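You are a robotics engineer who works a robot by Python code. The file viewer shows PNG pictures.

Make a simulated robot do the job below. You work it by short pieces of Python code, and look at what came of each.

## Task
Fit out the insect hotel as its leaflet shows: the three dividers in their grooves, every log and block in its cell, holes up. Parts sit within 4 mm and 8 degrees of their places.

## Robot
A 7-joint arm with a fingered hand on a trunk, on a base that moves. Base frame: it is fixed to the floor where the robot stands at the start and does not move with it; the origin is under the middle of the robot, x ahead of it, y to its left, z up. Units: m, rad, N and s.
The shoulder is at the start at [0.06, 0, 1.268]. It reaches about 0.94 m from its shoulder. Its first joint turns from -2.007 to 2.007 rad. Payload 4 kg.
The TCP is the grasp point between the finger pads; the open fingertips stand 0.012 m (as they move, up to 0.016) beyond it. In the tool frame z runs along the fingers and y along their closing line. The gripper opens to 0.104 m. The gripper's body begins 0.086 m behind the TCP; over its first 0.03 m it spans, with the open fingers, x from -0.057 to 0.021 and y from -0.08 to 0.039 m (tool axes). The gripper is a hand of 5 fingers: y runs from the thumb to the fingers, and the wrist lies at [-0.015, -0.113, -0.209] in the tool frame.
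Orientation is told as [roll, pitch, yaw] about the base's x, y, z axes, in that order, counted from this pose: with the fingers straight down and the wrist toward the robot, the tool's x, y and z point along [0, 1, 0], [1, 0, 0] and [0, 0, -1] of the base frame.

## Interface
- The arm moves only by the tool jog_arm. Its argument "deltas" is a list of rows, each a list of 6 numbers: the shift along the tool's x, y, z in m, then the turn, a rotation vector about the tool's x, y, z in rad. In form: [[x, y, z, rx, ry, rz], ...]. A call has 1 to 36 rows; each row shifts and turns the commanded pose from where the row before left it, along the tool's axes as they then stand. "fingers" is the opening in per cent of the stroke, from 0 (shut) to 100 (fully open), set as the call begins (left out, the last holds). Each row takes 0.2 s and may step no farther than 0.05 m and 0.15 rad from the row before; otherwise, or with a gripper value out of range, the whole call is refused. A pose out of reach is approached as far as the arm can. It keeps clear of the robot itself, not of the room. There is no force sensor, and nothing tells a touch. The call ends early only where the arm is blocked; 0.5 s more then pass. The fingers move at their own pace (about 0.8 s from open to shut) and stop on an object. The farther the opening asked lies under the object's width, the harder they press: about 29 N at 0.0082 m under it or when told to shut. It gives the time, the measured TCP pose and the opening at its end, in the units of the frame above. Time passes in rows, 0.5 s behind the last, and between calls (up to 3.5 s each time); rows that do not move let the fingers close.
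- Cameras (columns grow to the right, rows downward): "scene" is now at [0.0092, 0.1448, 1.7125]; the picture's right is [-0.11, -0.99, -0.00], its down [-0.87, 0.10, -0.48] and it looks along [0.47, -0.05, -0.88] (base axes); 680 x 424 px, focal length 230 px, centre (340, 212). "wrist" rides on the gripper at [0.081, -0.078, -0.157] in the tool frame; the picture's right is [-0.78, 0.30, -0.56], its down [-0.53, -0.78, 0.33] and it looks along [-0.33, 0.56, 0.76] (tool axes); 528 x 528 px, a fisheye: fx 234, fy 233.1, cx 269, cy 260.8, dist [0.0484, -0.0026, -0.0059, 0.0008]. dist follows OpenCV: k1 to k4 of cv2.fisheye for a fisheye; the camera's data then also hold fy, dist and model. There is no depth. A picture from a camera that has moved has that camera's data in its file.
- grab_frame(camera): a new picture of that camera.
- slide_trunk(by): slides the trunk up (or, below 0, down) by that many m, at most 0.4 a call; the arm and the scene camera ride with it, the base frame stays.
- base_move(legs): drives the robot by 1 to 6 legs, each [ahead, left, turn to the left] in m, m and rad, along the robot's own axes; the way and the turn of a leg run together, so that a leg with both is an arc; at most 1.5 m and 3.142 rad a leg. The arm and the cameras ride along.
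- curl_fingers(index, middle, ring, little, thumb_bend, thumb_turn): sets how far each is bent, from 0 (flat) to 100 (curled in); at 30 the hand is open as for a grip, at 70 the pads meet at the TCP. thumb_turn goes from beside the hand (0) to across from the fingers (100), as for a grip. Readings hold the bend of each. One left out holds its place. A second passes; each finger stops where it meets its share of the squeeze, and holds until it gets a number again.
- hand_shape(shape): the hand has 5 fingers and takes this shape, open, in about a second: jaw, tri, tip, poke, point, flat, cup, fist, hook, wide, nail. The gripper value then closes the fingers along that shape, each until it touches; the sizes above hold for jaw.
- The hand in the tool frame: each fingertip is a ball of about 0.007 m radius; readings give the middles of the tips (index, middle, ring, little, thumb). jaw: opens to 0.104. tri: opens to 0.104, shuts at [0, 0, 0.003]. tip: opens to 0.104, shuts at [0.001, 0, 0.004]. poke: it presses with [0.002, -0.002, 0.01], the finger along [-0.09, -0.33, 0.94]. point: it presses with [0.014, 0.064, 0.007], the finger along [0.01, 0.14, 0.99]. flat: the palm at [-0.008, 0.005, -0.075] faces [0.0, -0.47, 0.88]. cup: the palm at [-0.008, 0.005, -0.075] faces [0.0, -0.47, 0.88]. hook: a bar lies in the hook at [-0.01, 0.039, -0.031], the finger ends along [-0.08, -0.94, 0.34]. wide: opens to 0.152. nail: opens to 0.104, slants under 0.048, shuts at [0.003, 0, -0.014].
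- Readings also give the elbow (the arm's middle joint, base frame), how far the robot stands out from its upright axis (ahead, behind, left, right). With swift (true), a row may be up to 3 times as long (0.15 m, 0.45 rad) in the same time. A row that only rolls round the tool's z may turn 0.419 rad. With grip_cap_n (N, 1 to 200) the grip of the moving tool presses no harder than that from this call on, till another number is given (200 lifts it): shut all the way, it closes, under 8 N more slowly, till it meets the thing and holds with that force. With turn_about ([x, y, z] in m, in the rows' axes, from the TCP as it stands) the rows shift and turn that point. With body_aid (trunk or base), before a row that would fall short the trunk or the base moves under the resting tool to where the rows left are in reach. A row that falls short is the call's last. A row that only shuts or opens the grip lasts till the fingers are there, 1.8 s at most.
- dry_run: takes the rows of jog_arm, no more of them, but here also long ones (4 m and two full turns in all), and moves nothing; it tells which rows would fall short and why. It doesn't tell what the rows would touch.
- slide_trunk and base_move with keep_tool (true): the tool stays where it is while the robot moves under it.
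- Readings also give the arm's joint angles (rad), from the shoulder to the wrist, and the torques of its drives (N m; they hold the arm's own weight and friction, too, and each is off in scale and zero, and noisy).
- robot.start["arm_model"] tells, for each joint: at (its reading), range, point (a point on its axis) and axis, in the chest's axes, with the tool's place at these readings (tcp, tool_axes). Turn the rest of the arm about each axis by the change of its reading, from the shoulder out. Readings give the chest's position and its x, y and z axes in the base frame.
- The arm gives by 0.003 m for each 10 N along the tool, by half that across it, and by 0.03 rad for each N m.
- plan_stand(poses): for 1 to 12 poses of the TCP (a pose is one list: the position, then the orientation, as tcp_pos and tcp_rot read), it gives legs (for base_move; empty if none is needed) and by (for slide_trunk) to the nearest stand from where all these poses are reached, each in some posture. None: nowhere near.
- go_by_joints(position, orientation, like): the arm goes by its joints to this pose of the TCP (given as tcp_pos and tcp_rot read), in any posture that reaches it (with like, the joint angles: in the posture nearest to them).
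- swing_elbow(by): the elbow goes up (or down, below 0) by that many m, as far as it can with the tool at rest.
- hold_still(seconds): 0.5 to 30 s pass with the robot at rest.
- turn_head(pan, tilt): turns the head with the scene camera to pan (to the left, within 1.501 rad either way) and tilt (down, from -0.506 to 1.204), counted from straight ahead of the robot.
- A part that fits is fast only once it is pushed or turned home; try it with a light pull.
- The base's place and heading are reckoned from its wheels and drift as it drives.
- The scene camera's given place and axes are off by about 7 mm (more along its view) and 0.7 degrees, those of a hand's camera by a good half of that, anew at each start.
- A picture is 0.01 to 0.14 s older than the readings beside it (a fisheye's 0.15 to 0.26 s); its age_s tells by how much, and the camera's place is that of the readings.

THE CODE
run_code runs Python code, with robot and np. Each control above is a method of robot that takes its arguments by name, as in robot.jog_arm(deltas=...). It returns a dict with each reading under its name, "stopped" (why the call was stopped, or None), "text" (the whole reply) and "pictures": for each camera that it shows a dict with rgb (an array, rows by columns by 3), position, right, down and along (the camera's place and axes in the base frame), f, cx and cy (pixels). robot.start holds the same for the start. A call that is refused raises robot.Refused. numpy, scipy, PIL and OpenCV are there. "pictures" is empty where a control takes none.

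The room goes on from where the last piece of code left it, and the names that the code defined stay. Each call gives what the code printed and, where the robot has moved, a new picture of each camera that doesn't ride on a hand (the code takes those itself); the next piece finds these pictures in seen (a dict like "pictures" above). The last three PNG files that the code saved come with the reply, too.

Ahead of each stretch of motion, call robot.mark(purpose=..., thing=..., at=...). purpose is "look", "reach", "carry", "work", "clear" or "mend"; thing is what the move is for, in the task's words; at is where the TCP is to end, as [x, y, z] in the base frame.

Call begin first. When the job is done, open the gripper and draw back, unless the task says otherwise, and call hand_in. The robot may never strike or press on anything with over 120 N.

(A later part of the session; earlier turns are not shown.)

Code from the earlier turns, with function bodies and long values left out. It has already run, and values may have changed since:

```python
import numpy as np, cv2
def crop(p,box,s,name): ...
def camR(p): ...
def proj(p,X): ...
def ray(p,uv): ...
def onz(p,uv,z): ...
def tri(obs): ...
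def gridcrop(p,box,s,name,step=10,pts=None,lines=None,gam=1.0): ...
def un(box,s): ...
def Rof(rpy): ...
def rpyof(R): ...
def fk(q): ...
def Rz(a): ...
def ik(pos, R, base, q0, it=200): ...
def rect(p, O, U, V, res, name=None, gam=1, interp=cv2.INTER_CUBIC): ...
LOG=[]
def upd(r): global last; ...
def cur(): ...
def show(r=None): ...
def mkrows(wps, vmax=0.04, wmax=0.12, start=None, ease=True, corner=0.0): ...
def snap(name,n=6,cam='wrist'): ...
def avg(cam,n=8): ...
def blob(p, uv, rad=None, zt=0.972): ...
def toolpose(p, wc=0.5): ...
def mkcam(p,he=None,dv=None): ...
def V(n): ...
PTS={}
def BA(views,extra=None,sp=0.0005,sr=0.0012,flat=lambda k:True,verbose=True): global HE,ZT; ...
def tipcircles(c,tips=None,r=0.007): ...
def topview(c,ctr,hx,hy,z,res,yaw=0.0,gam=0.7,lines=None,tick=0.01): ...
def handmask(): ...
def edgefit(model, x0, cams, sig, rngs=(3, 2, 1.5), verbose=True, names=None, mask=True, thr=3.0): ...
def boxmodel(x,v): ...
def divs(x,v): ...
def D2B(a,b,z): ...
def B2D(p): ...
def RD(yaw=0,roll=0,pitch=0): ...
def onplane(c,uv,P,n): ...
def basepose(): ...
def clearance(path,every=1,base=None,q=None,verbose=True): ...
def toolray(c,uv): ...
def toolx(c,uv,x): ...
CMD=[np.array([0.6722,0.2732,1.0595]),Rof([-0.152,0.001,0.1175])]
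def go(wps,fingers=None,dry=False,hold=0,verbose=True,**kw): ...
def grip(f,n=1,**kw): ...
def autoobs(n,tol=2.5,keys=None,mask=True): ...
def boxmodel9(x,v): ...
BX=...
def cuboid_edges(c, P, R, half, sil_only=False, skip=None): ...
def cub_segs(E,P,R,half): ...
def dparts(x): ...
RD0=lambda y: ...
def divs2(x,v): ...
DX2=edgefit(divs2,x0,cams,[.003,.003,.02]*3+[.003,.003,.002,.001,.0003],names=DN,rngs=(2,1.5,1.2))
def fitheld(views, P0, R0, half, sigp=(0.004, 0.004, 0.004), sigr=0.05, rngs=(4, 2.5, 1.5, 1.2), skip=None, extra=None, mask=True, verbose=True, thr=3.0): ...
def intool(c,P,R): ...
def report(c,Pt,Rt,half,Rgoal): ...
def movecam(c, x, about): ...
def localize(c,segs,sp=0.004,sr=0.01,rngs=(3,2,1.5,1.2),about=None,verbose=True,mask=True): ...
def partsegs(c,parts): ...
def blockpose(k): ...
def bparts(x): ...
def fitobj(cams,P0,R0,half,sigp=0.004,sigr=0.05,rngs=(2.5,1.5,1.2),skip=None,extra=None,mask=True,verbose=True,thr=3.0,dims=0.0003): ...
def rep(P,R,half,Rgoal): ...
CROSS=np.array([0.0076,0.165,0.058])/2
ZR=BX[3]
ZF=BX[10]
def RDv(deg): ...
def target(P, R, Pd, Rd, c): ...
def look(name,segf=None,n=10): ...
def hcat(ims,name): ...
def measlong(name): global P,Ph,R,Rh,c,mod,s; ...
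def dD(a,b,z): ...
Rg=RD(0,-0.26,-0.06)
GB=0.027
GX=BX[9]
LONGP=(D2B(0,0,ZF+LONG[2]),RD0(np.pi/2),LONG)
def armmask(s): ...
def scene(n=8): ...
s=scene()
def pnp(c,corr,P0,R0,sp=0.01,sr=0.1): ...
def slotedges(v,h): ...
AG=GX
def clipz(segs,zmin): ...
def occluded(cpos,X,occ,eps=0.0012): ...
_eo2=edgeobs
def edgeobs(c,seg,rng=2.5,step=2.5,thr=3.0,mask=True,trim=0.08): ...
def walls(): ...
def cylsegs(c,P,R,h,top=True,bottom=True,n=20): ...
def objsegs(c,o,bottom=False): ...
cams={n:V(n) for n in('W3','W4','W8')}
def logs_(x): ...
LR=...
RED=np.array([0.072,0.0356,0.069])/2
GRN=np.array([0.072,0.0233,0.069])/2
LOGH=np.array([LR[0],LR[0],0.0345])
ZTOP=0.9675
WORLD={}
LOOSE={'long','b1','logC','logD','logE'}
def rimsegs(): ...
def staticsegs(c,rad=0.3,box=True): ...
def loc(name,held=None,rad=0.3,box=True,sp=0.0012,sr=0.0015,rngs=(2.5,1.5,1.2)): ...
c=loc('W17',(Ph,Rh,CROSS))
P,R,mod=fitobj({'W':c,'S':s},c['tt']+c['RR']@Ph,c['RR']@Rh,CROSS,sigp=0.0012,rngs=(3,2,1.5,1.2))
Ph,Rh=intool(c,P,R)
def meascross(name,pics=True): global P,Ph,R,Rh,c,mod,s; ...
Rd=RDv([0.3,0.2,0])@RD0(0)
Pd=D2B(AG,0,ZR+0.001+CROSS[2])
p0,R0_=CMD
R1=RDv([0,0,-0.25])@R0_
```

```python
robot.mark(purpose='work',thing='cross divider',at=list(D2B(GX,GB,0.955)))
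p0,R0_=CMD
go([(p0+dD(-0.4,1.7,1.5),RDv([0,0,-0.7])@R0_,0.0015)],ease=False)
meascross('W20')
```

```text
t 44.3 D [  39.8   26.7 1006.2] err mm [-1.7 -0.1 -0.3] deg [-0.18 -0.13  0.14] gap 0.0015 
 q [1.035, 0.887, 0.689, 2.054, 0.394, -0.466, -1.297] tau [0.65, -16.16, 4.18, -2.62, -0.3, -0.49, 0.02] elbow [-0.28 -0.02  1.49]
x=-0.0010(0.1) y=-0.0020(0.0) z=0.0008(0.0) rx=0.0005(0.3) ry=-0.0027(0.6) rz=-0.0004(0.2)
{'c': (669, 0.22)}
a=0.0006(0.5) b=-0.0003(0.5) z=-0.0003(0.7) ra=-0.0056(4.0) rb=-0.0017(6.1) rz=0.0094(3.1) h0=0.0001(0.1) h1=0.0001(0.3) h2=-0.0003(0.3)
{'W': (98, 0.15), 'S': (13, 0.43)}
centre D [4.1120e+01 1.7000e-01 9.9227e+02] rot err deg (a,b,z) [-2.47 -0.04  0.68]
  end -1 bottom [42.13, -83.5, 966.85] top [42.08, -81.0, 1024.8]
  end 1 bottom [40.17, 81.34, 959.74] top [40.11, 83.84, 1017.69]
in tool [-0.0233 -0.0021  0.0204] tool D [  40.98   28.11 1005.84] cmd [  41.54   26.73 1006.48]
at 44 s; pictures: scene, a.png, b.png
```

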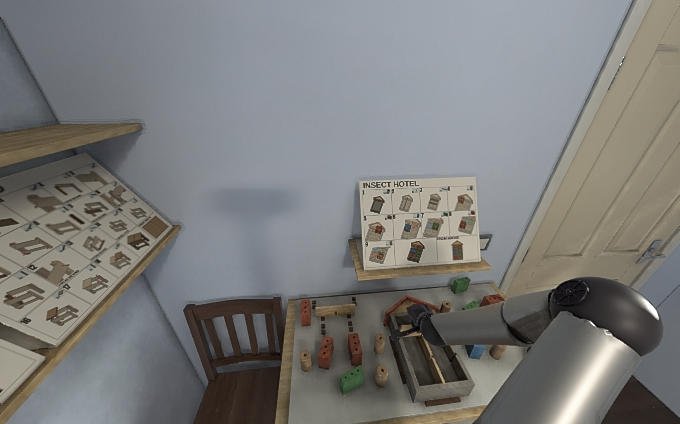

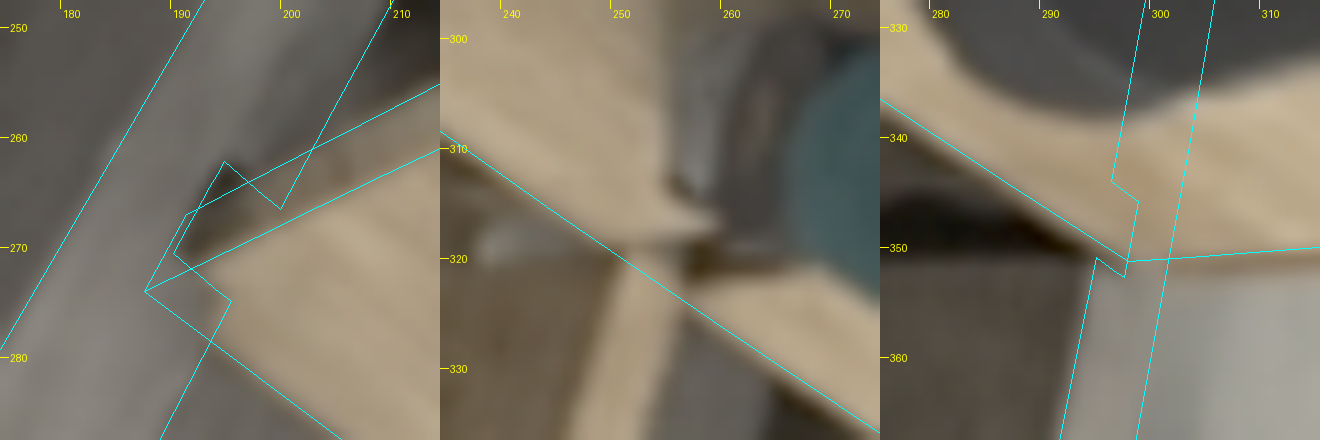

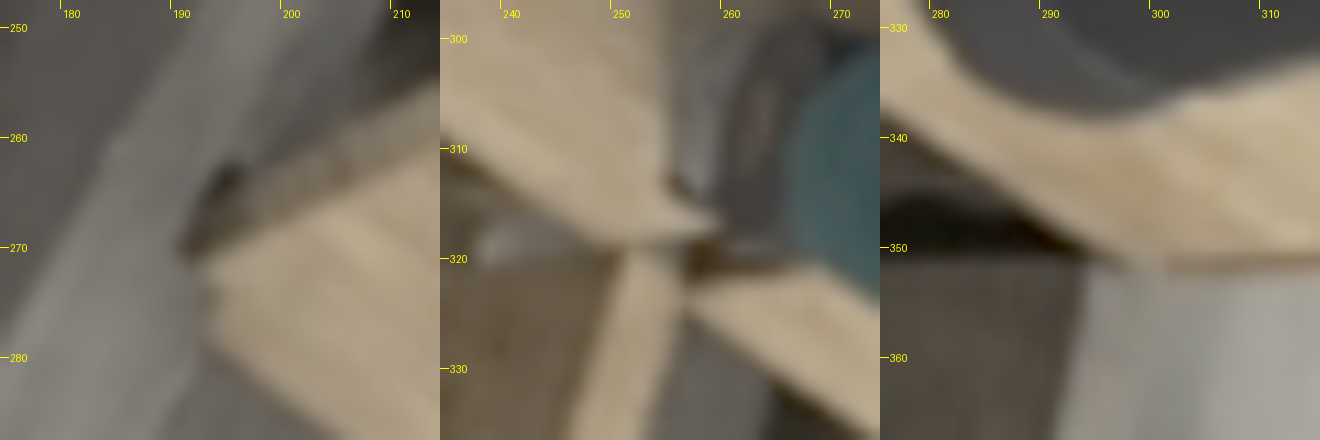

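```python
p0,R0_=CMD
go([(p0+dD(-0.2,0.8,2.5),RDv([-0.8,0,-0.4])@R0_,0.0015)],ease=False)
meascross('W21')
```

```text
t 45.2 D [  40.6   27.8 1009.5] err mm [-0.8  0.2  0.5] deg [0.27 0.03 0.1 ] gap 0.0019 
 q [1.019, 0.873, 0.682, 2.059, 0.415, -0.473, -1.297] tau [-0.33, -16.36, 3.62, -2.81, -0.2, -0.54, -0.01] elbow [-0.28 -0.01  1.49]
x=-0.0002(0.1) y=-0.0016(0.0) z=0.0002(0.0) rx=0.0018(0.3) ry=-0.0015(0.5) rz=0.0010(0.2)
{'c': (664, 0.22)}
a=-0.0001(0.6) b=0.0005(0.6) z=-0.0009(0.8) ra=0.0424(6.0) rb=0.0066(10.5) rz=0.0007(3.7) h0=0.0001(0.1) h1=0.0001(0.3) h2=-0.0005(0.6)
{'W': (98, 0.15), 'S': (13, 0.14)}
centre D [ 40.7    1.6  994.62] rot err deg (a,b,z) [-0.44  0.44  0.21]
  end -1 bottom [40.79, -81.12, 966.25] top [41.23, -80.67, 1024.24]
  end 1 bottom [40.17, 83.88, 964.99] top [40.62, 84.32, 1022.99]
in tool [-0.0227 -0.0023  0.0211] tool D [  40.93   29.18 1008.86] cmd [  41.34   27.53 1008.98]
at 45 s; pictures: scene, a.png, b.png
```

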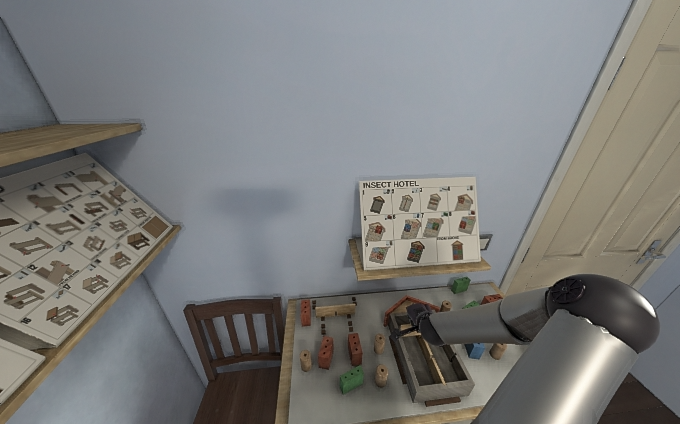

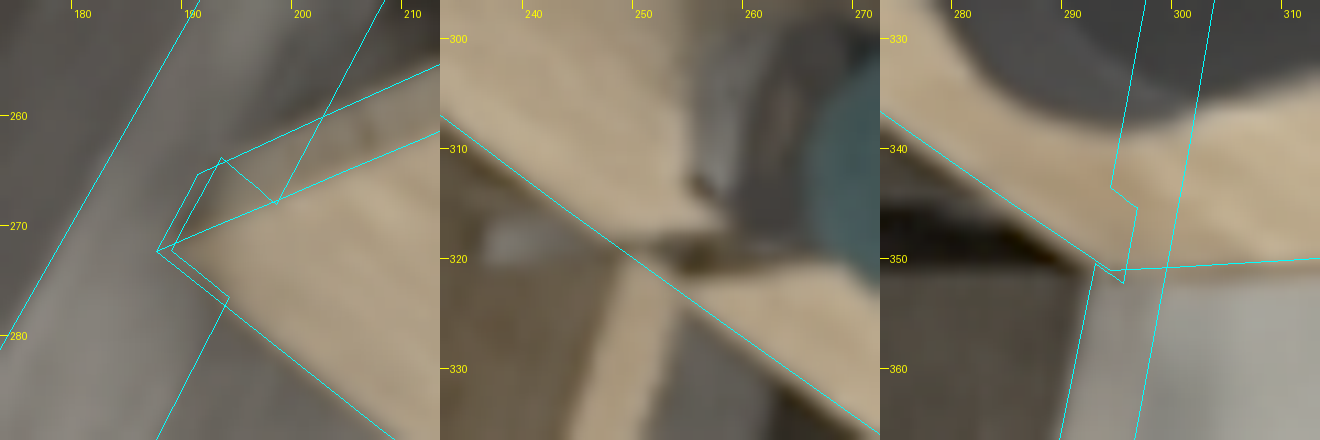

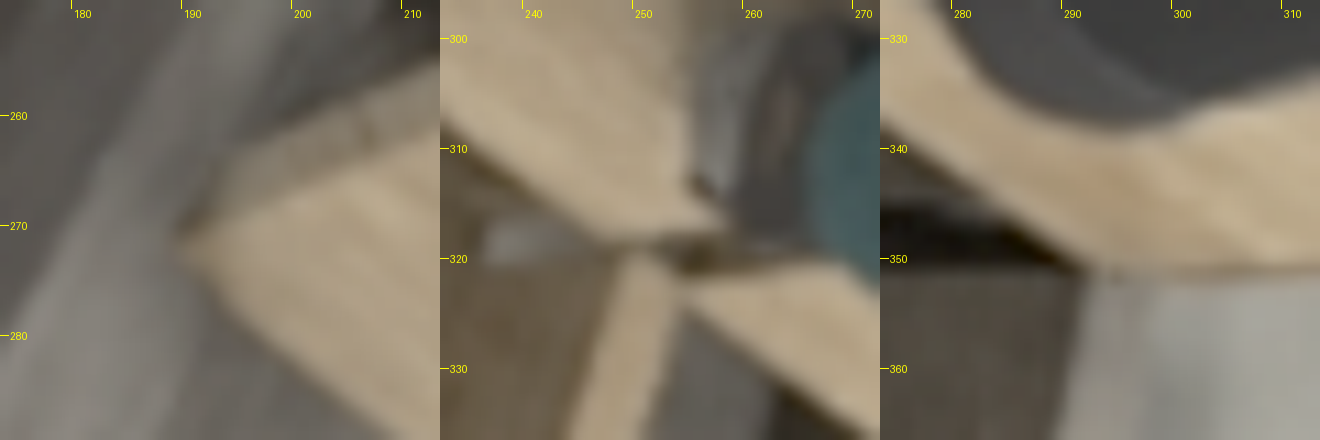

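```python
p0,R0_=CMD
go([(p0+dD(0,-0.5,-4),RDv([0.3,0,0])@R0_,0.002),(p0+dD(0,-1.2,-16),RDv([0.4,-0.3,0])@R0_,0.004)],ease=False)
meascross('W22')
```

```text
t 47.0 D [ 39.5  26.5 994.1] err mm [-1.8  0.2  1.1] deg [-0.23 -0.13  0.15] gap 0.0015 
 q [1.026, 0.934, 0.682, 2.049, 0.361, -0.513, -1.285] tau [0.35, -15.91, 4.12, -2.83, -0.41, -0.55, -0.03] elbow [-0.27 -0.02  1.48]
x=-0.0008(0.0) y=-0.0013(0.0) z=0.0006(0.0) rx=0.0002(0.3) ry=-0.0021(0.5) rz=0.0019(0.2)
{'c': (680, 0.25)}
a=0.0002(0.5) b=-0.0008(0.5) z=-0.0005(0.7) ra=0.0120(3.9) rb=-0.0144(6.5) rz=-0.0055(3.2) h0=0.0001(0.1) h1=-0.0001(0.3) h2=-0.0003(0.3)
{'W': (87, 0.12), 'S': (12, 0.13)}
centre D [4.0960e+01 2.0000e-01 9.7801e+02] rot err deg (a,b,z) [ 0.3  -0.82 -0.15]
  end -1 bottom [41.16, -82.14, 948.58] top [40.33, -82.45, 1006.57]
  end 1 bottom [41.59, 82.85, 949.46] top [40.76, 82.55, 1007.45]
in tool [-0.0233 -0.0021  0.0218] tool D [ 40.86  28.52 992.81] cmd [ 41.34  26.33 992.98]
at 47 s; pictures: scene, a.png, b.png
```

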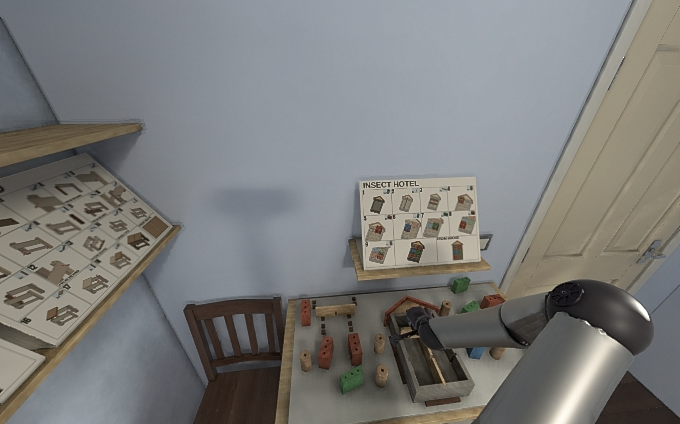

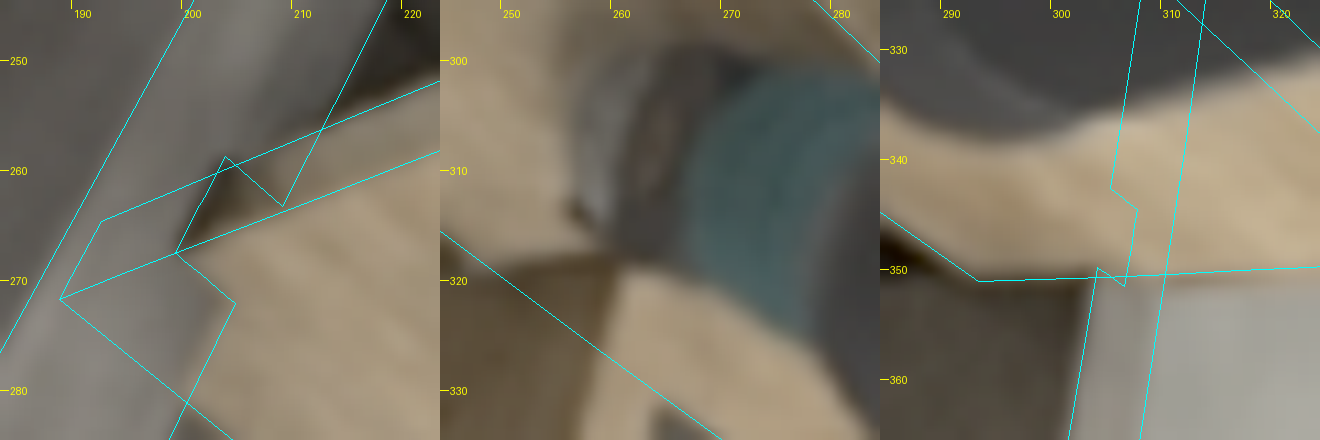

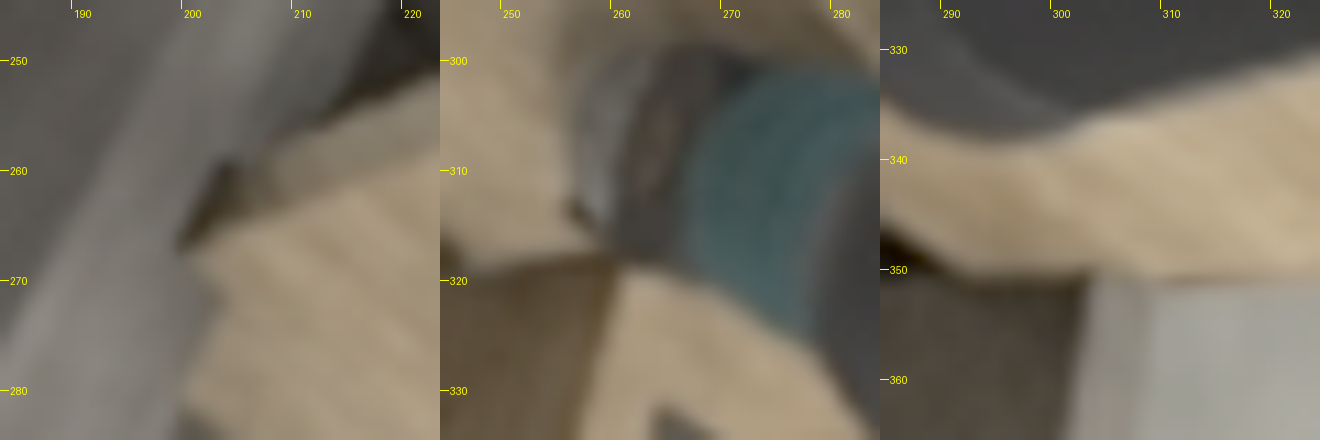

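```python
p0,R0_=CMD; R1=RDv([-0.1,0.2,0])@R0_
go([(p0+dD(0,-0.3,-7),R1,0.004),(p0+dD(0,-0.3,-19),R1,0.003)],ease=False)
meascross('W23',pics=False)
if B2D(P)[2]<0.9615:
    p0,R0_=CMD
    go([(p0+dD(0,0,-16),R0_,0.007),(p0+dD(0,0,-22),R0_,0.004)],ease=False)
    meascross('W24',pics=False)
gridcrop(c,(120,170,400,450),4.5,'a.png',gam=.6,step=20)
```

```text
t 48.8 D [ 39.4  26.  973.2] err mm [-2.  -0.  -0.8] deg [-0.02 -0.33  0.16] gap 0.0029 
 q [1.033, 1.007, 0.682, 2.032, 0.326, -0.553, -1.299] tau [0.55, -16.33, 4.33, -2.06, -0.39, -0.55, 0.0] elbow [-0.27 -0.04  1.45]
x=-0.0010(0.0) y=-0.0017(0.0) z=0.0002(0.0) rx=0.0003(0.3) ry=-0.0027(0.5) rz=0.0022(0.2)
{'c': (688, 0.22)}
a=-0.0005(0.6) b=0.0001(0.7) z=-0.0011(0.8) ra=0.0011(5.0) rb=-0.0007(11.5) rz=-0.0088(4.7) h0=-0.0001(0.1) h1=0.0000(0.3) h2=-0.0003(0.5)
{'W': (62, 0.17), 'S': (15, 1.02)}
centre D [ 4.0790e+01 -1.2000e-01  9.5717e+02] rot err deg (a,b,z) [ 0.41 -0.88 -0.59]
  end -1 bottom [40.39, -82.41, 927.57] top [39.5, -82.82, 985.57]
  end 1 bottom [42.07, 82.58, 928.77] top [41.18, 82.17, 986.76]
in tool [-0.0229 -0.0028  0.0228] tool D [ 41.17  28.12 973.1 ] cmd [ 41.34  26.03 973.98]
t 50.2 D [ 40.2  25.2 953.6] err mm [-1.2 -0.8  1.6] deg [-0.07 -0.33  0.1 ] gap 0.0028 
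 q [1.023, 1.07, 0.667, 2.009, 0.283, -0.588, -1.288] tau [-0.14, -14.9, 3.06, -0.84, -0.05, 0.12, 0.04] elbow [-0.26 -0.04  1.43]
x=-0.0007(0.0) y=-0.0020(0.0) z=-0.0003(0.0) rx=-0.0000(0.2) ry=-0.0006(0.4) rz=-0.0007(0.2)
{'c': (693, 0.22)}
a=0.0009(0.5) b=0.0003(0.7) z=-0.0004(0.7) ra=-0.0014(5.5) rb=-0.0144(7.3) rz=0.0113(5.2) h0=0.0003(0.1) h1=0.0000(0.3) h2=-0.0000(0.3)
{'W': (37, 0.1), 'S': (15, 0.74)}
centre D [4.2240e+01 2.4000e-01 9.3746e+02] rot err deg (a,b,z) [ 0.24 -1.84  0.11]
  end -1 bottom [43.34, -82.14, 908.13] top [41.48, -82.38, 966.1]
  end 1 bottom [43.0, 82.86, 908.81] top [41.14, 82.61, 966.78]
in tool [-0.0225 -0.0019  0.0232] tool D [ 41.66  28.18 953.79] cmd [ 41.34  26.03 951.98]
at 50 s; pictures: scene, a.png
```

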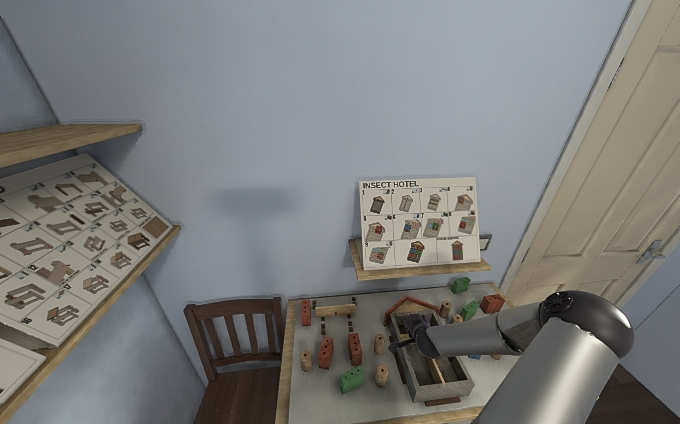

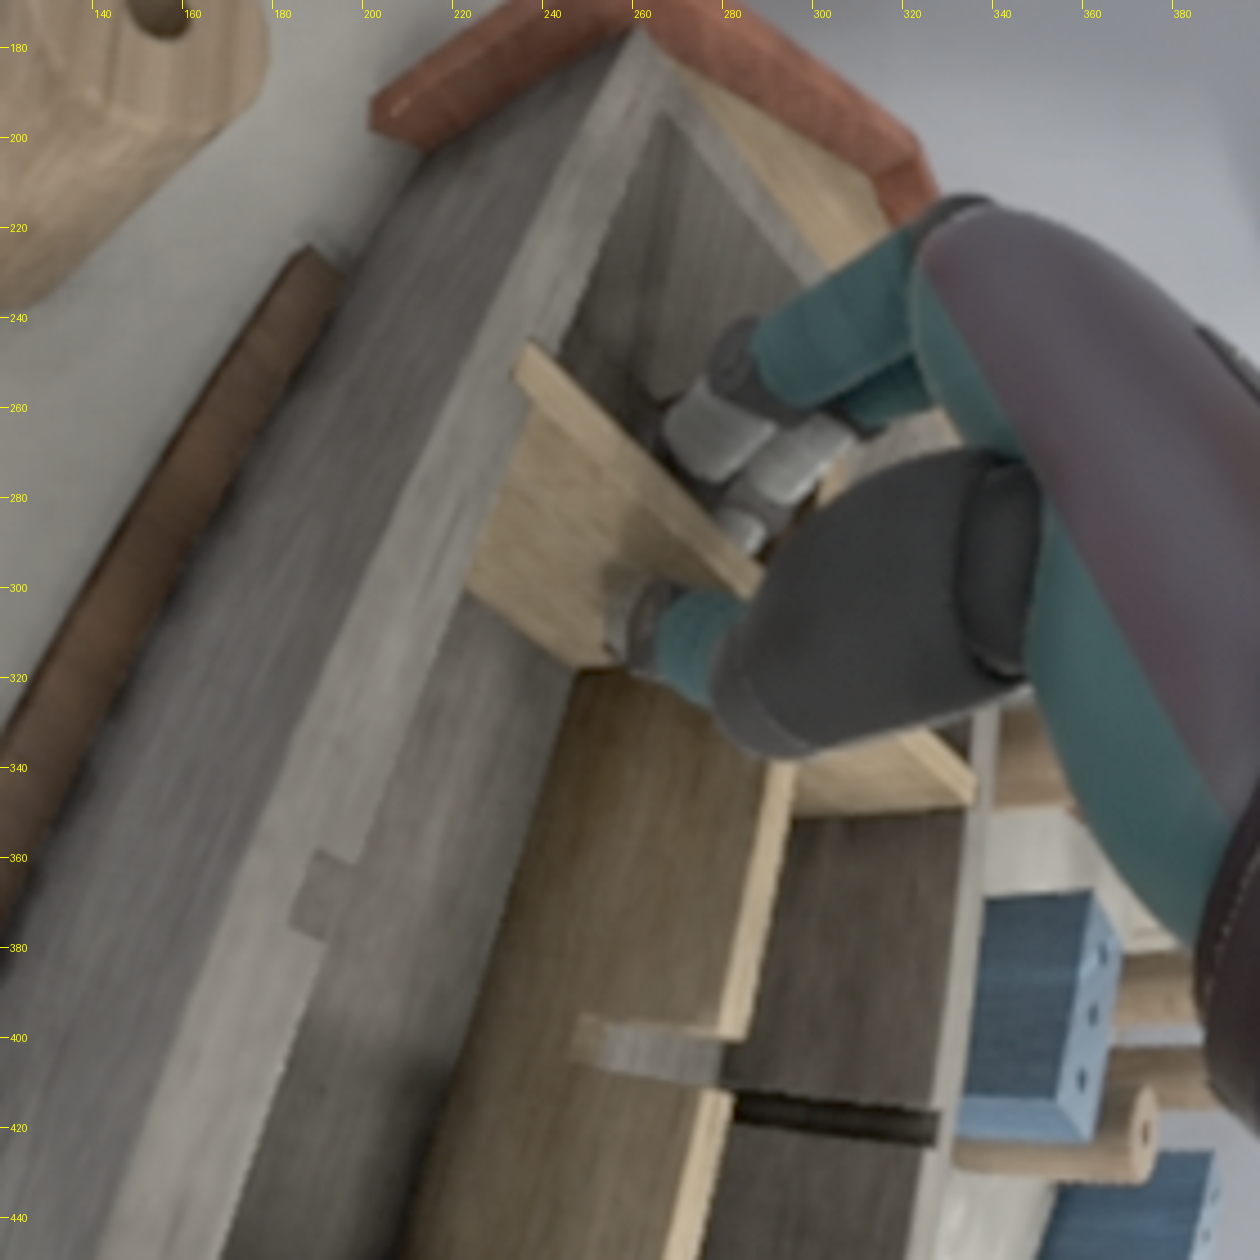

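```python
WORLD['cF']=(D2B(GX,0,ZF+CROSS[2]),RD0(0),CROSS); LOOSE.add('cF')
p0,R0_=CMD
robot.mark(purpose='clear',thing='cross divider',at=list(p0+dD(0,0,48)))
wp1=[(p0+dD(0,0,3),R0_,0.003),(p0+dD(0,0,48),R0_,0.03)]
a2,b2=0.2002+0.001,0.2988+GB
wp2=[(D2B(0.05,0.10,1.02),Rg),(D2B(0.10,0.30,1.015),Rg),(D2B(a2,b2,0.985),Rg,0.03),(D2B(a2,b2,0.943),Rg,0.015)]
path=go(wp1+wp2,dry=True); clearance(path)
go(wp1,fingers=24,ease=False,verbose=False)
robot.mark(purpose='reach',thing='cross divider',at=list(D2B(a2,b2,0.943)))
go(wp2)
snap('W25',6); c=loc('W25',box=False); print('true tool D',(B2D(c['tt'])*1e3).round(1))
Ph,Rh=intool(c,*WORLD['c2'][:2]); print(Ph)
gridcrop(c,(120,170,400,450),4.5,'a.png',gam=.6,step=20,lines=tipcircles(c))
```

```text
18 every row is in reach
{'shelf': (0.049, 8, 8)} ik err 0.0 q end [ 0.13  1.23  0.66  1.43  1.15 -0.8  -1.59] elbow D [-0.09  0.17  1.38]
t 55.4 D [199.3 327.3 943.8] err mm [-1.9  1.5  0.8] deg [ 0.   -0.06  0.08] gap 0.0265 
 q [0.136, 1.225, 0.661, 1.447, 1.141, -0.801, -1.569] tau [0.74, -21.8, 3.92, -3.4, -0.64, -0.23, 0.05] elbow [-0.09  0.17  1.39]
x=0.0002(0.0) y=0.0001(0.0) z=-0.0008(0.1) rx=0.0020(0.4) ry=0.0040(0.7) rz=-0.0004(0.3)
{'c': (504, 0.2)}
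true tool D [199.6 326.8 945. ]
[-0.02238786 -0.0005881   0.02466091]
at 55 s; pictures: scene, a.png
```

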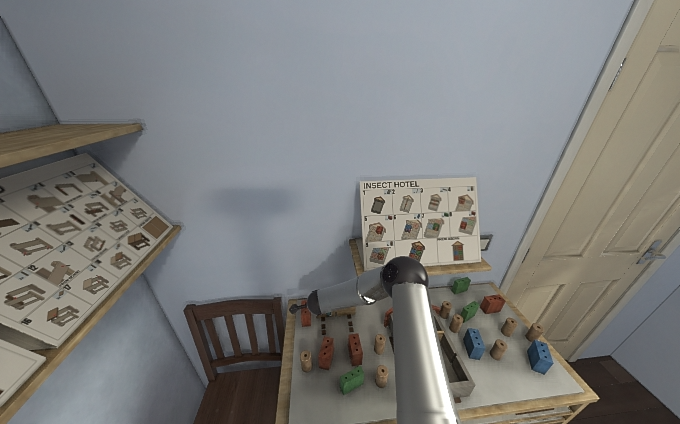

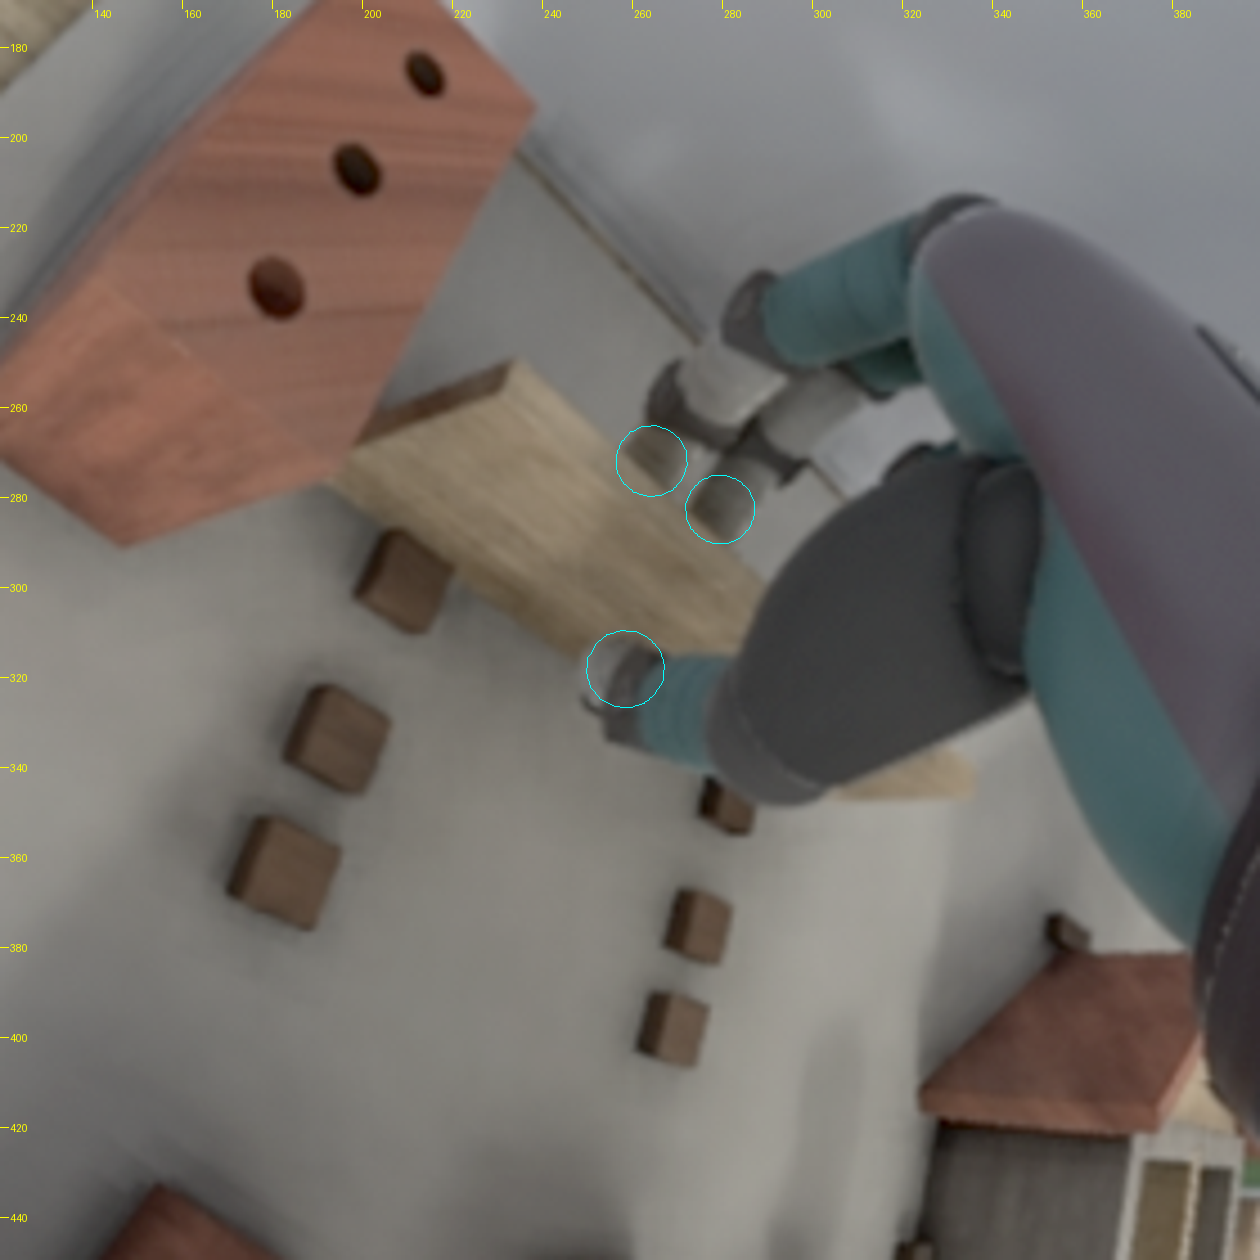

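```python
grip(0); WORLD.pop('c2'); AG=-GX
Rq=RDv([0,-1.8,1.5])@Rg
robot.mark(purpose='carry',thing='cross divider',at=list(D2B(-GX,GB,0.955)))
wp=[(D2B(a2,b2,0.962),Rg,0.012),(D2B(a2-0.004,b2,1.03),Rg,0.03),(D2B(0.07,0.29,1.037),Rg),(D2B(-GX+0.003,GB+0.02,1.036),Rq),(D2B(-GX+.001,GB,1.023),Rq,0.015)]
clearance(go(wp,dry=True))
go(wp)
Rh=RDv([0.5,1.8,-2])@np.eye(3); Rh=Rg.T@Rh@RD0(0); Ph=np.array([-0.0225,-0.0022,0.024])
snap('W26',10); c=loc('W26',(Ph,Rh,CROSS)); s=scene()
P,R,mod=fitobj({'W':c,'S':s},c['tt']+c['RR']@Ph,c['RR']@Rh,CROSS,sigp=0.0015,rngs=(6,4,3,2,1.5,1.2)); rep(P,R,CROSS,RD0(0)); Ph,Rh=intool(c,P,R); print(Ph)
gridcrop(c,(120,170,400,450),4.5,'a.png',gam=.6,step=20,lines=mod('W')+rimsegs())
```

```text
t 57.4 gap 0.0003 bend [69.0, 69.0, 100.0, 100.0, 69.0, 100.0] tips [[0.0145, 0.0064, 0.003], [-0.0068, 0.0081, 0.004], [0.0014, -0.0096, 0.0024]] D [199.6 326.1 945.2] None
17 every row is in reach
{'shelf': (0.048, 8, 7)} ik err 0.0 q end [ 1.26  0.8   0.76  2.27  0.24 -0.49 -1.23] elbow D [-0.34 -0.02  1.51]
t 62.2 D [ -40.4   27.4 1023. ] err mm [-0.4  0.4  0. ] deg [-0.08 -0.32 -0.17] gap 0.003 
 q [1.237, 0.773, 0.744, 2.283, 0.222, -0.492, -1.176] tau [-0.32, -13.79, 3.17, -2.02, -0.17, -0.81, 0.02] elbow [-0.34 -0.01  1.52]
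x=-0.0017(0.0) y=-0.0005(0.0) z=0.0003(0.1) rx=0.0009(0.4) ry=-0.0050(0.6) rz=0.0011(0.3)
{'c': (704, 0.22)}
a=-0.0012(0.5) b=-0.0004(0.6) z=0.0010(0.8) ra=-0.0042(3.9) rb=-0.0337(6.2) rz=-0.0589(3.6) h0=0.0000(0.1) h1=0.0001(0.3) h2=-0.0006(0.4)
{'W': (110, 0.11), 'S': (17, 0.47)}
centre D [-3.99500e+01 -4.00000e-01  1.00667e+03] rot err deg (a,b,z) [ 0.19 -1.97 -4.1 ]
  end -1 bottom [-44.85, -82.63, 977.3] top [-46.85, -82.75, 1035.27]
  end 1 bottom [-33.06, 81.95, 978.06] top [-35.06, 81.82, 1036.03]
[-0.0231581  -0.00328234  0.02306132]
at 62 s; pictures: scene, a.png
```

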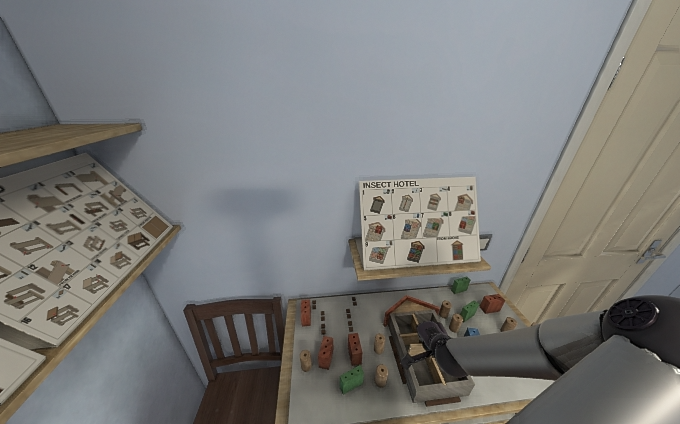

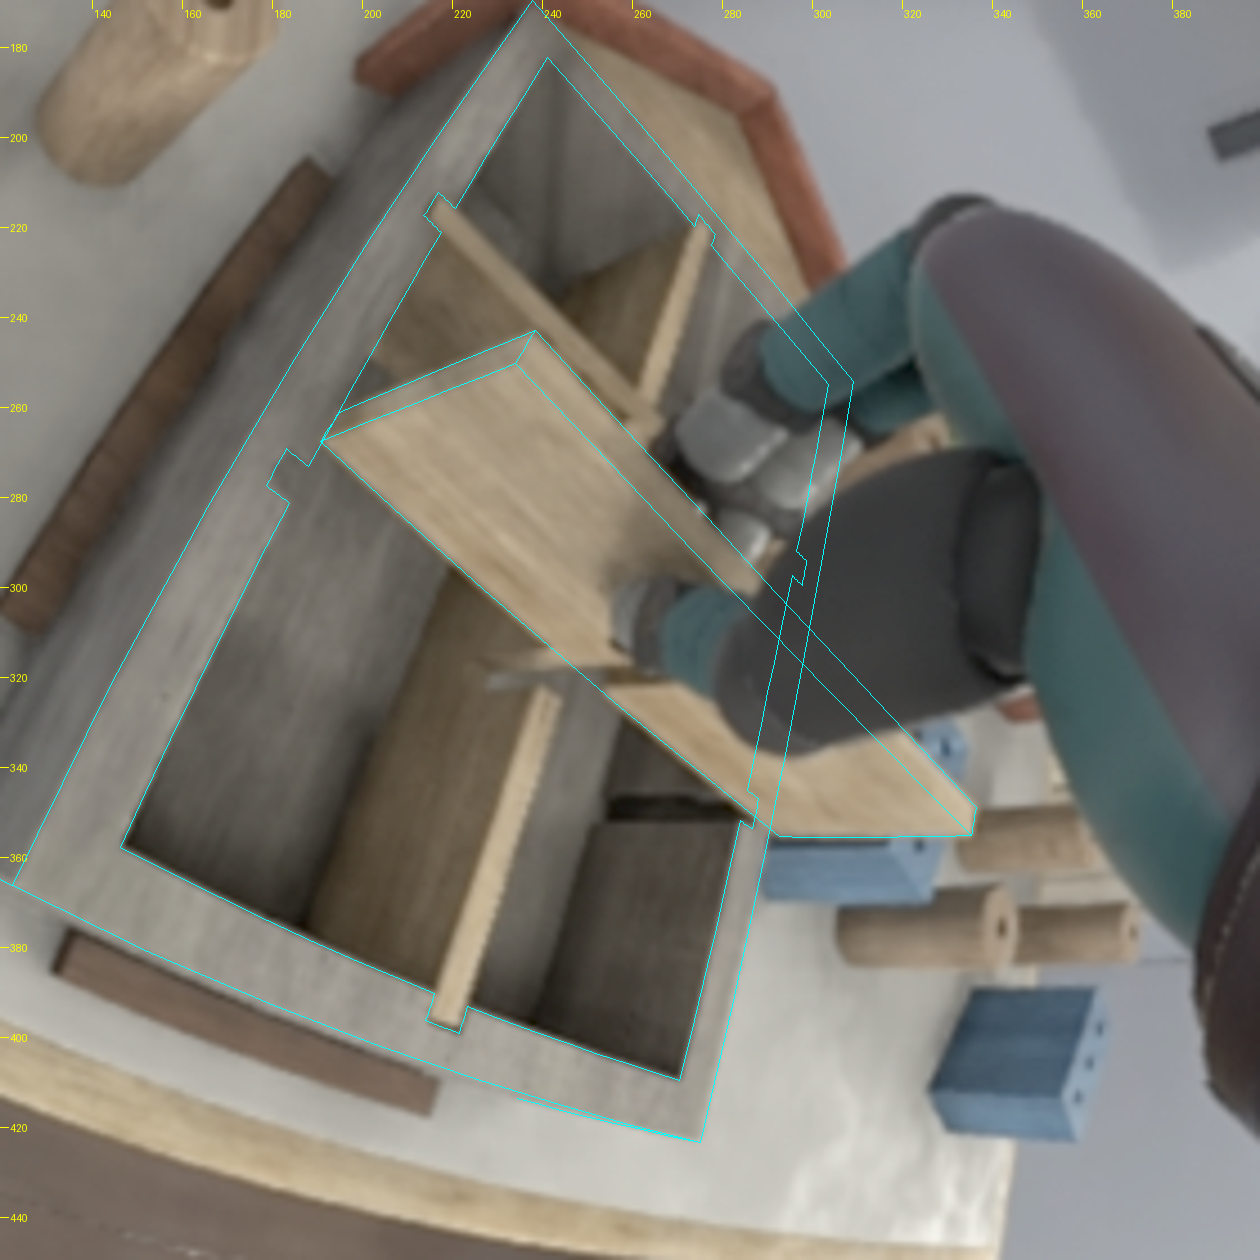

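```python
Rd=RDv([0.7,0,0])@RD0(0); Pd=D2B(AG,0,ZR+0.0025+CROSS[2])
go([target(P,R,Pd,Rd,c)],vmax=0.004,wmax=0.03)
meascross('W27')
```

```text
t 63.5 D [ -43.5   26.9 1014.7] err mm [-1.2 -0.4 -0.5] deg [ 0.12 -0.33  0.07] gap 0.0027 
 q [1.264, 0.792, 0.735, 2.258, 0.157, -0.405, -1.204] tau [0.67, -13.02, 3.71, -2.24, -0.29, -0.55, 0.0] elbow [-0.34 -0.02  1.51]
x=-0.0016(0.0) y=-0.0018(0.0) z=-0.0003(0.1) rx=0.0025(0.4) ry=-0.0022(0.5) rz=0.0045(0.3)
{'c': (709, 0.19)}
a=-0.0005(0.6) b=-0.0042(0.6) z=-0.0049(0.8) ra=-0.0282(4.4) rb=0.0189(7.5) rz=-0.0299(4.0) h0=-0.0029(0.1) h1=-0.0001(0.3) h2=0.0001(0.3)
{'W': (106, 0.37), 'S': (17, 0.48)}
centre D [-42.93  -4.12 993.43] rot err deg (a,b,z) [-0.83  0.89 -1.73]
  end -1 bottom [-45.86, -86.99, 965.65] top [-44.94, -86.17, 1023.63]
  end 1 bottom [-40.91, 77.92, 963.22] top [-40.0, 78.74, 1021.21]
in tool [-0.026  -0.0045  0.0288] tool D [ -42.81   28.3  1015.15] cmd [ -42.36   27.28 1015.15]
at 64 s; pictures: scene, a.png, b.png
```

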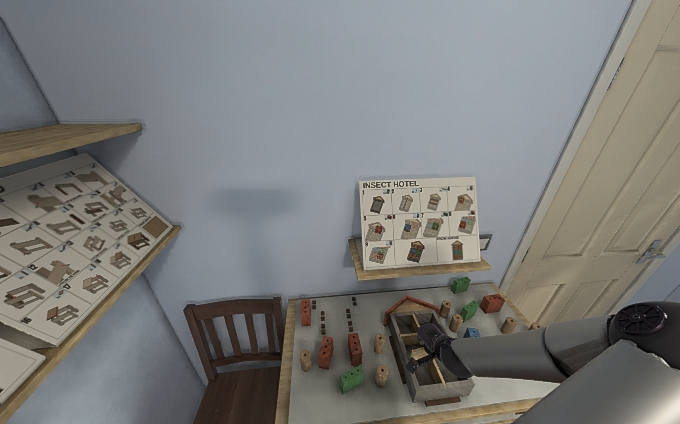

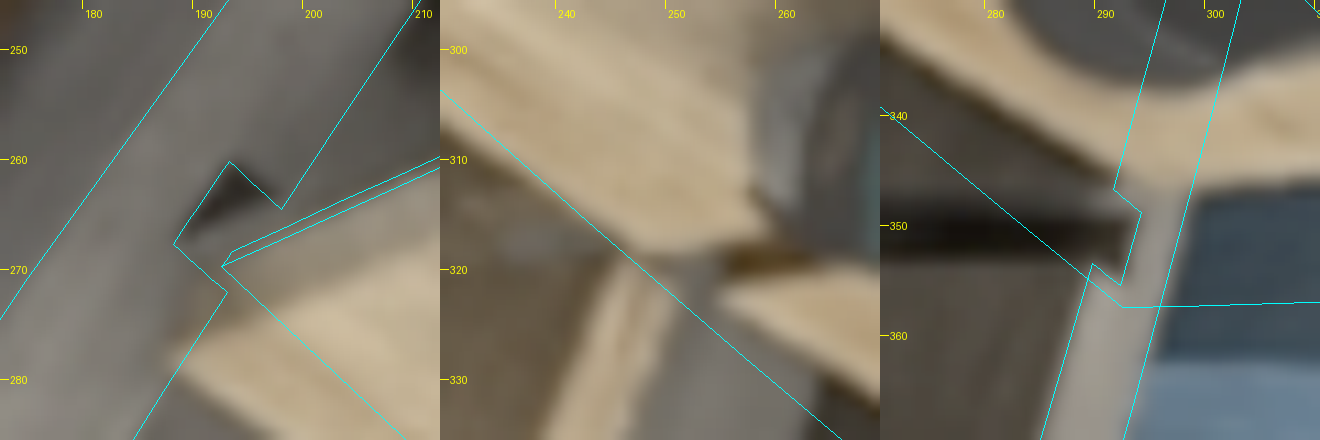

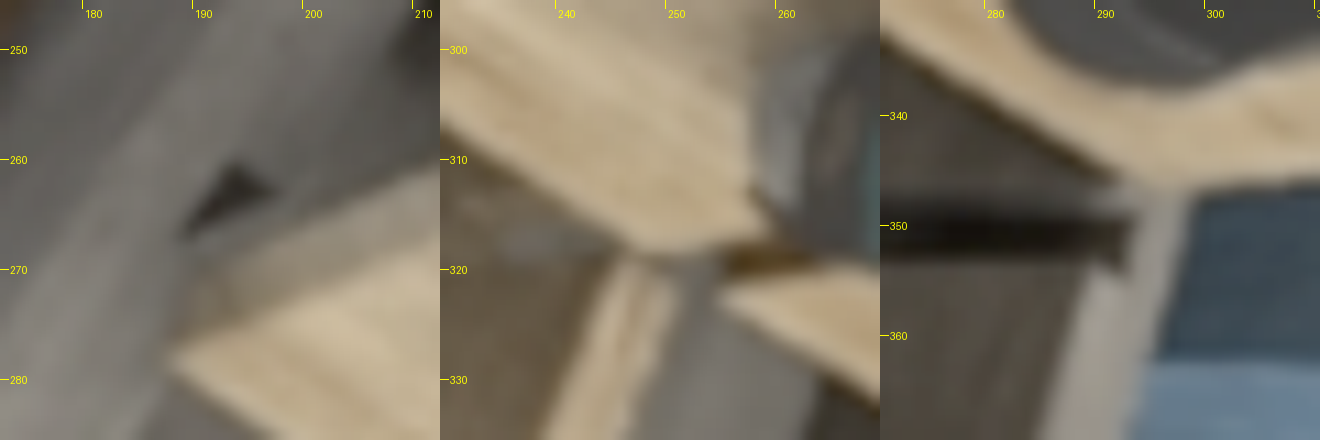

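```python
for l in LOG[-8:]: print(l['time_s'],l['finger_gap'],l['bend'],[l['fingertips'][i] for i in(0,1,4)])
Ph,Rh=intool(loc('W26',(Ph,Rh,CROSS)),D2B(-0.03995,-0.0004,1.00667),RDv([0.19,-1.97,-4.1])@RD0(0))
best=None
for dy in (6,8,10):
    P,R,mod=fitobj({'W':c,'S':s},c['tt']+c['RR']@Ph+dD(0.4*dy,0,0),RDv([0,0,dy])@c['RR']@Rh,CROSS,sigp=0.0015,rngs=(5,4,3,2,1.5,1.2)); rep(P,R,CROSS,RD0(0))
gridcrop(c,(120,170,400,450),4.5,'a.png',gam=.6,step=20,lines=mod('W'))
```

```text
47.0 0.0015 [69.0, 70.0, 100.0, 100.0, 68.0, 100.0] [[0.0106, 0.0075, 0.004], [-0.01, 0.0088, 0.0033], [-0.0021, -0.0092, 0.0026]]
48.8 0.0029 [70.0, 70.0, 100.0, 100.0, 68.0, 100.0] [[0.0054, 0.007, 0.0028], [-0.0083, 0.0068, 0.0028], [-0.0006, -0.0094, 0.0017]]
50.2 0.0028 [70.0, 70.0, 100.0, 100.0, 68.0, 100.0] [[0.0082, 0.007, 0.0024], [-0.0083, 0.0068, 0.0028], [0.0001, -0.0095, 0.0016]]
51.4 0.0261 [61.0, 61.0, 97.0, 97.0, 60.0, 100.0] [[0.0083, 0.0187, 0.004], [-0.0088, 0.0197, 0.0046], [0.0001, -0.0205, 0.0037]]
55.4 0.0265 [60.0, 60.0, 95.0, 96.0, 60.0, 100.0] [[0.009, 0.0206, 0.0047], [-0.0088, 0.0197, 0.0046], [0.0001, -0.0205, 0.0037]]
57.4 0.0003 [69.0, 69.0, 100.0, 100.0, 69.0, 100.0] [[0.0145, 0.0064, 0.003], [-0.0068, 0.0081, 0.004], [0.0014, -0.0096, 0.0024]]
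62.2 0.003 [70.0, 70.0, 100.0, 100.0, 69.0, 100.0] [[0.0049, 0.0084, 0.0039], [-0.0094, 0.0068, 0.0028], [-0.0017, -0.0083, 0.0013]]
63.5 0.0027 [70.0, 69.0, 100.0, 100.0, 69.0, 100.0] [[0.005, 0.0081, 0.0034], [-0.0099, 0.0089, 0.0046], [-0.0042, -0.0083, 0.0021]]
x=-0.0017(0.0) y=-0.0005(0.0) z=0.0003(0.1) rx=0.0009(0.4) ry=-0.0050(0.6) rz=0.0011(0.3)
{'c': (705, 0.22)}
a=-0.0002(0.6) b=-0.0004(0.6) z=0.0008(0.9) ra=0.0007(3.7) rb=0.0779(6.7) rz=0.0343(3.4) h0=-0.0001(0.1) h1=-0.0000(0.3) h2=-0.0012(0.4)
{'W': (91, 0.11), 'S': (14, 0.29)}
centre D [-4.0200e+01 -3.2000e-01  9.9913e+02] rot err deg (a,b,z) [1.08 4.34 7.93]
  end -1 bottom [-31.12, -81.62, 968.24] top [-26.67, -82.41, 1026.07]
  end 1 bottom [-53.73, 81.77, 972.19] top [-49.29, 80.99, 1030.01]
a=-0.0009(0.6) b=-0.0005(0.6) z=0.0006(0.9) ra=-0.0011(3.7) rb=0.0769(6.7) rz=-0.0010(3.5) h0=-0.0000(0.1) h1=0.0000(0.3) h2=-0.0012(0.4)
{'W': (91, 0.11), 'S': (14, 0.3)}
centre D [-4.0090e+01 -4.2000e-01  9.9896e+02] rot err deg (a,b,z) [1.05 4.28 7.9 ]
  end -1 bottom [-31.01, -81.74, 968.12] top [-26.62, -82.5, 1025.95]
  end 1 bottom [-53.56, 81.66, 971.97] top [-49.17, 80.91, 1029.8]
a=-0.0016(0.6) b=-0.0005(0.6) z=0.0005(0.9) ra=-0.0026(3.7) rb=0.0769(6.9) rz=-0.0360(3.5) h0=-0.0000(0.1) h1=0.0000(0.3) h2=-0.0012(0.4)
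{'W': (91, 0.11), 'S': (14, 0.3)}
centre D [-4.005e+01 -4.600e-01  9.989e+02] rot err deg (a,b,z) [1.04 4.28 7.9 ]
  end -1 bottom [-30.97, -81.79, 968.08] top [-26.58, -82.54, 1025.91]
  end 1 bottom [-53.51, 81.62, 971.9] top [-49.12, 80.87, 1029.73]
at 64 s; pictures: a.png
```

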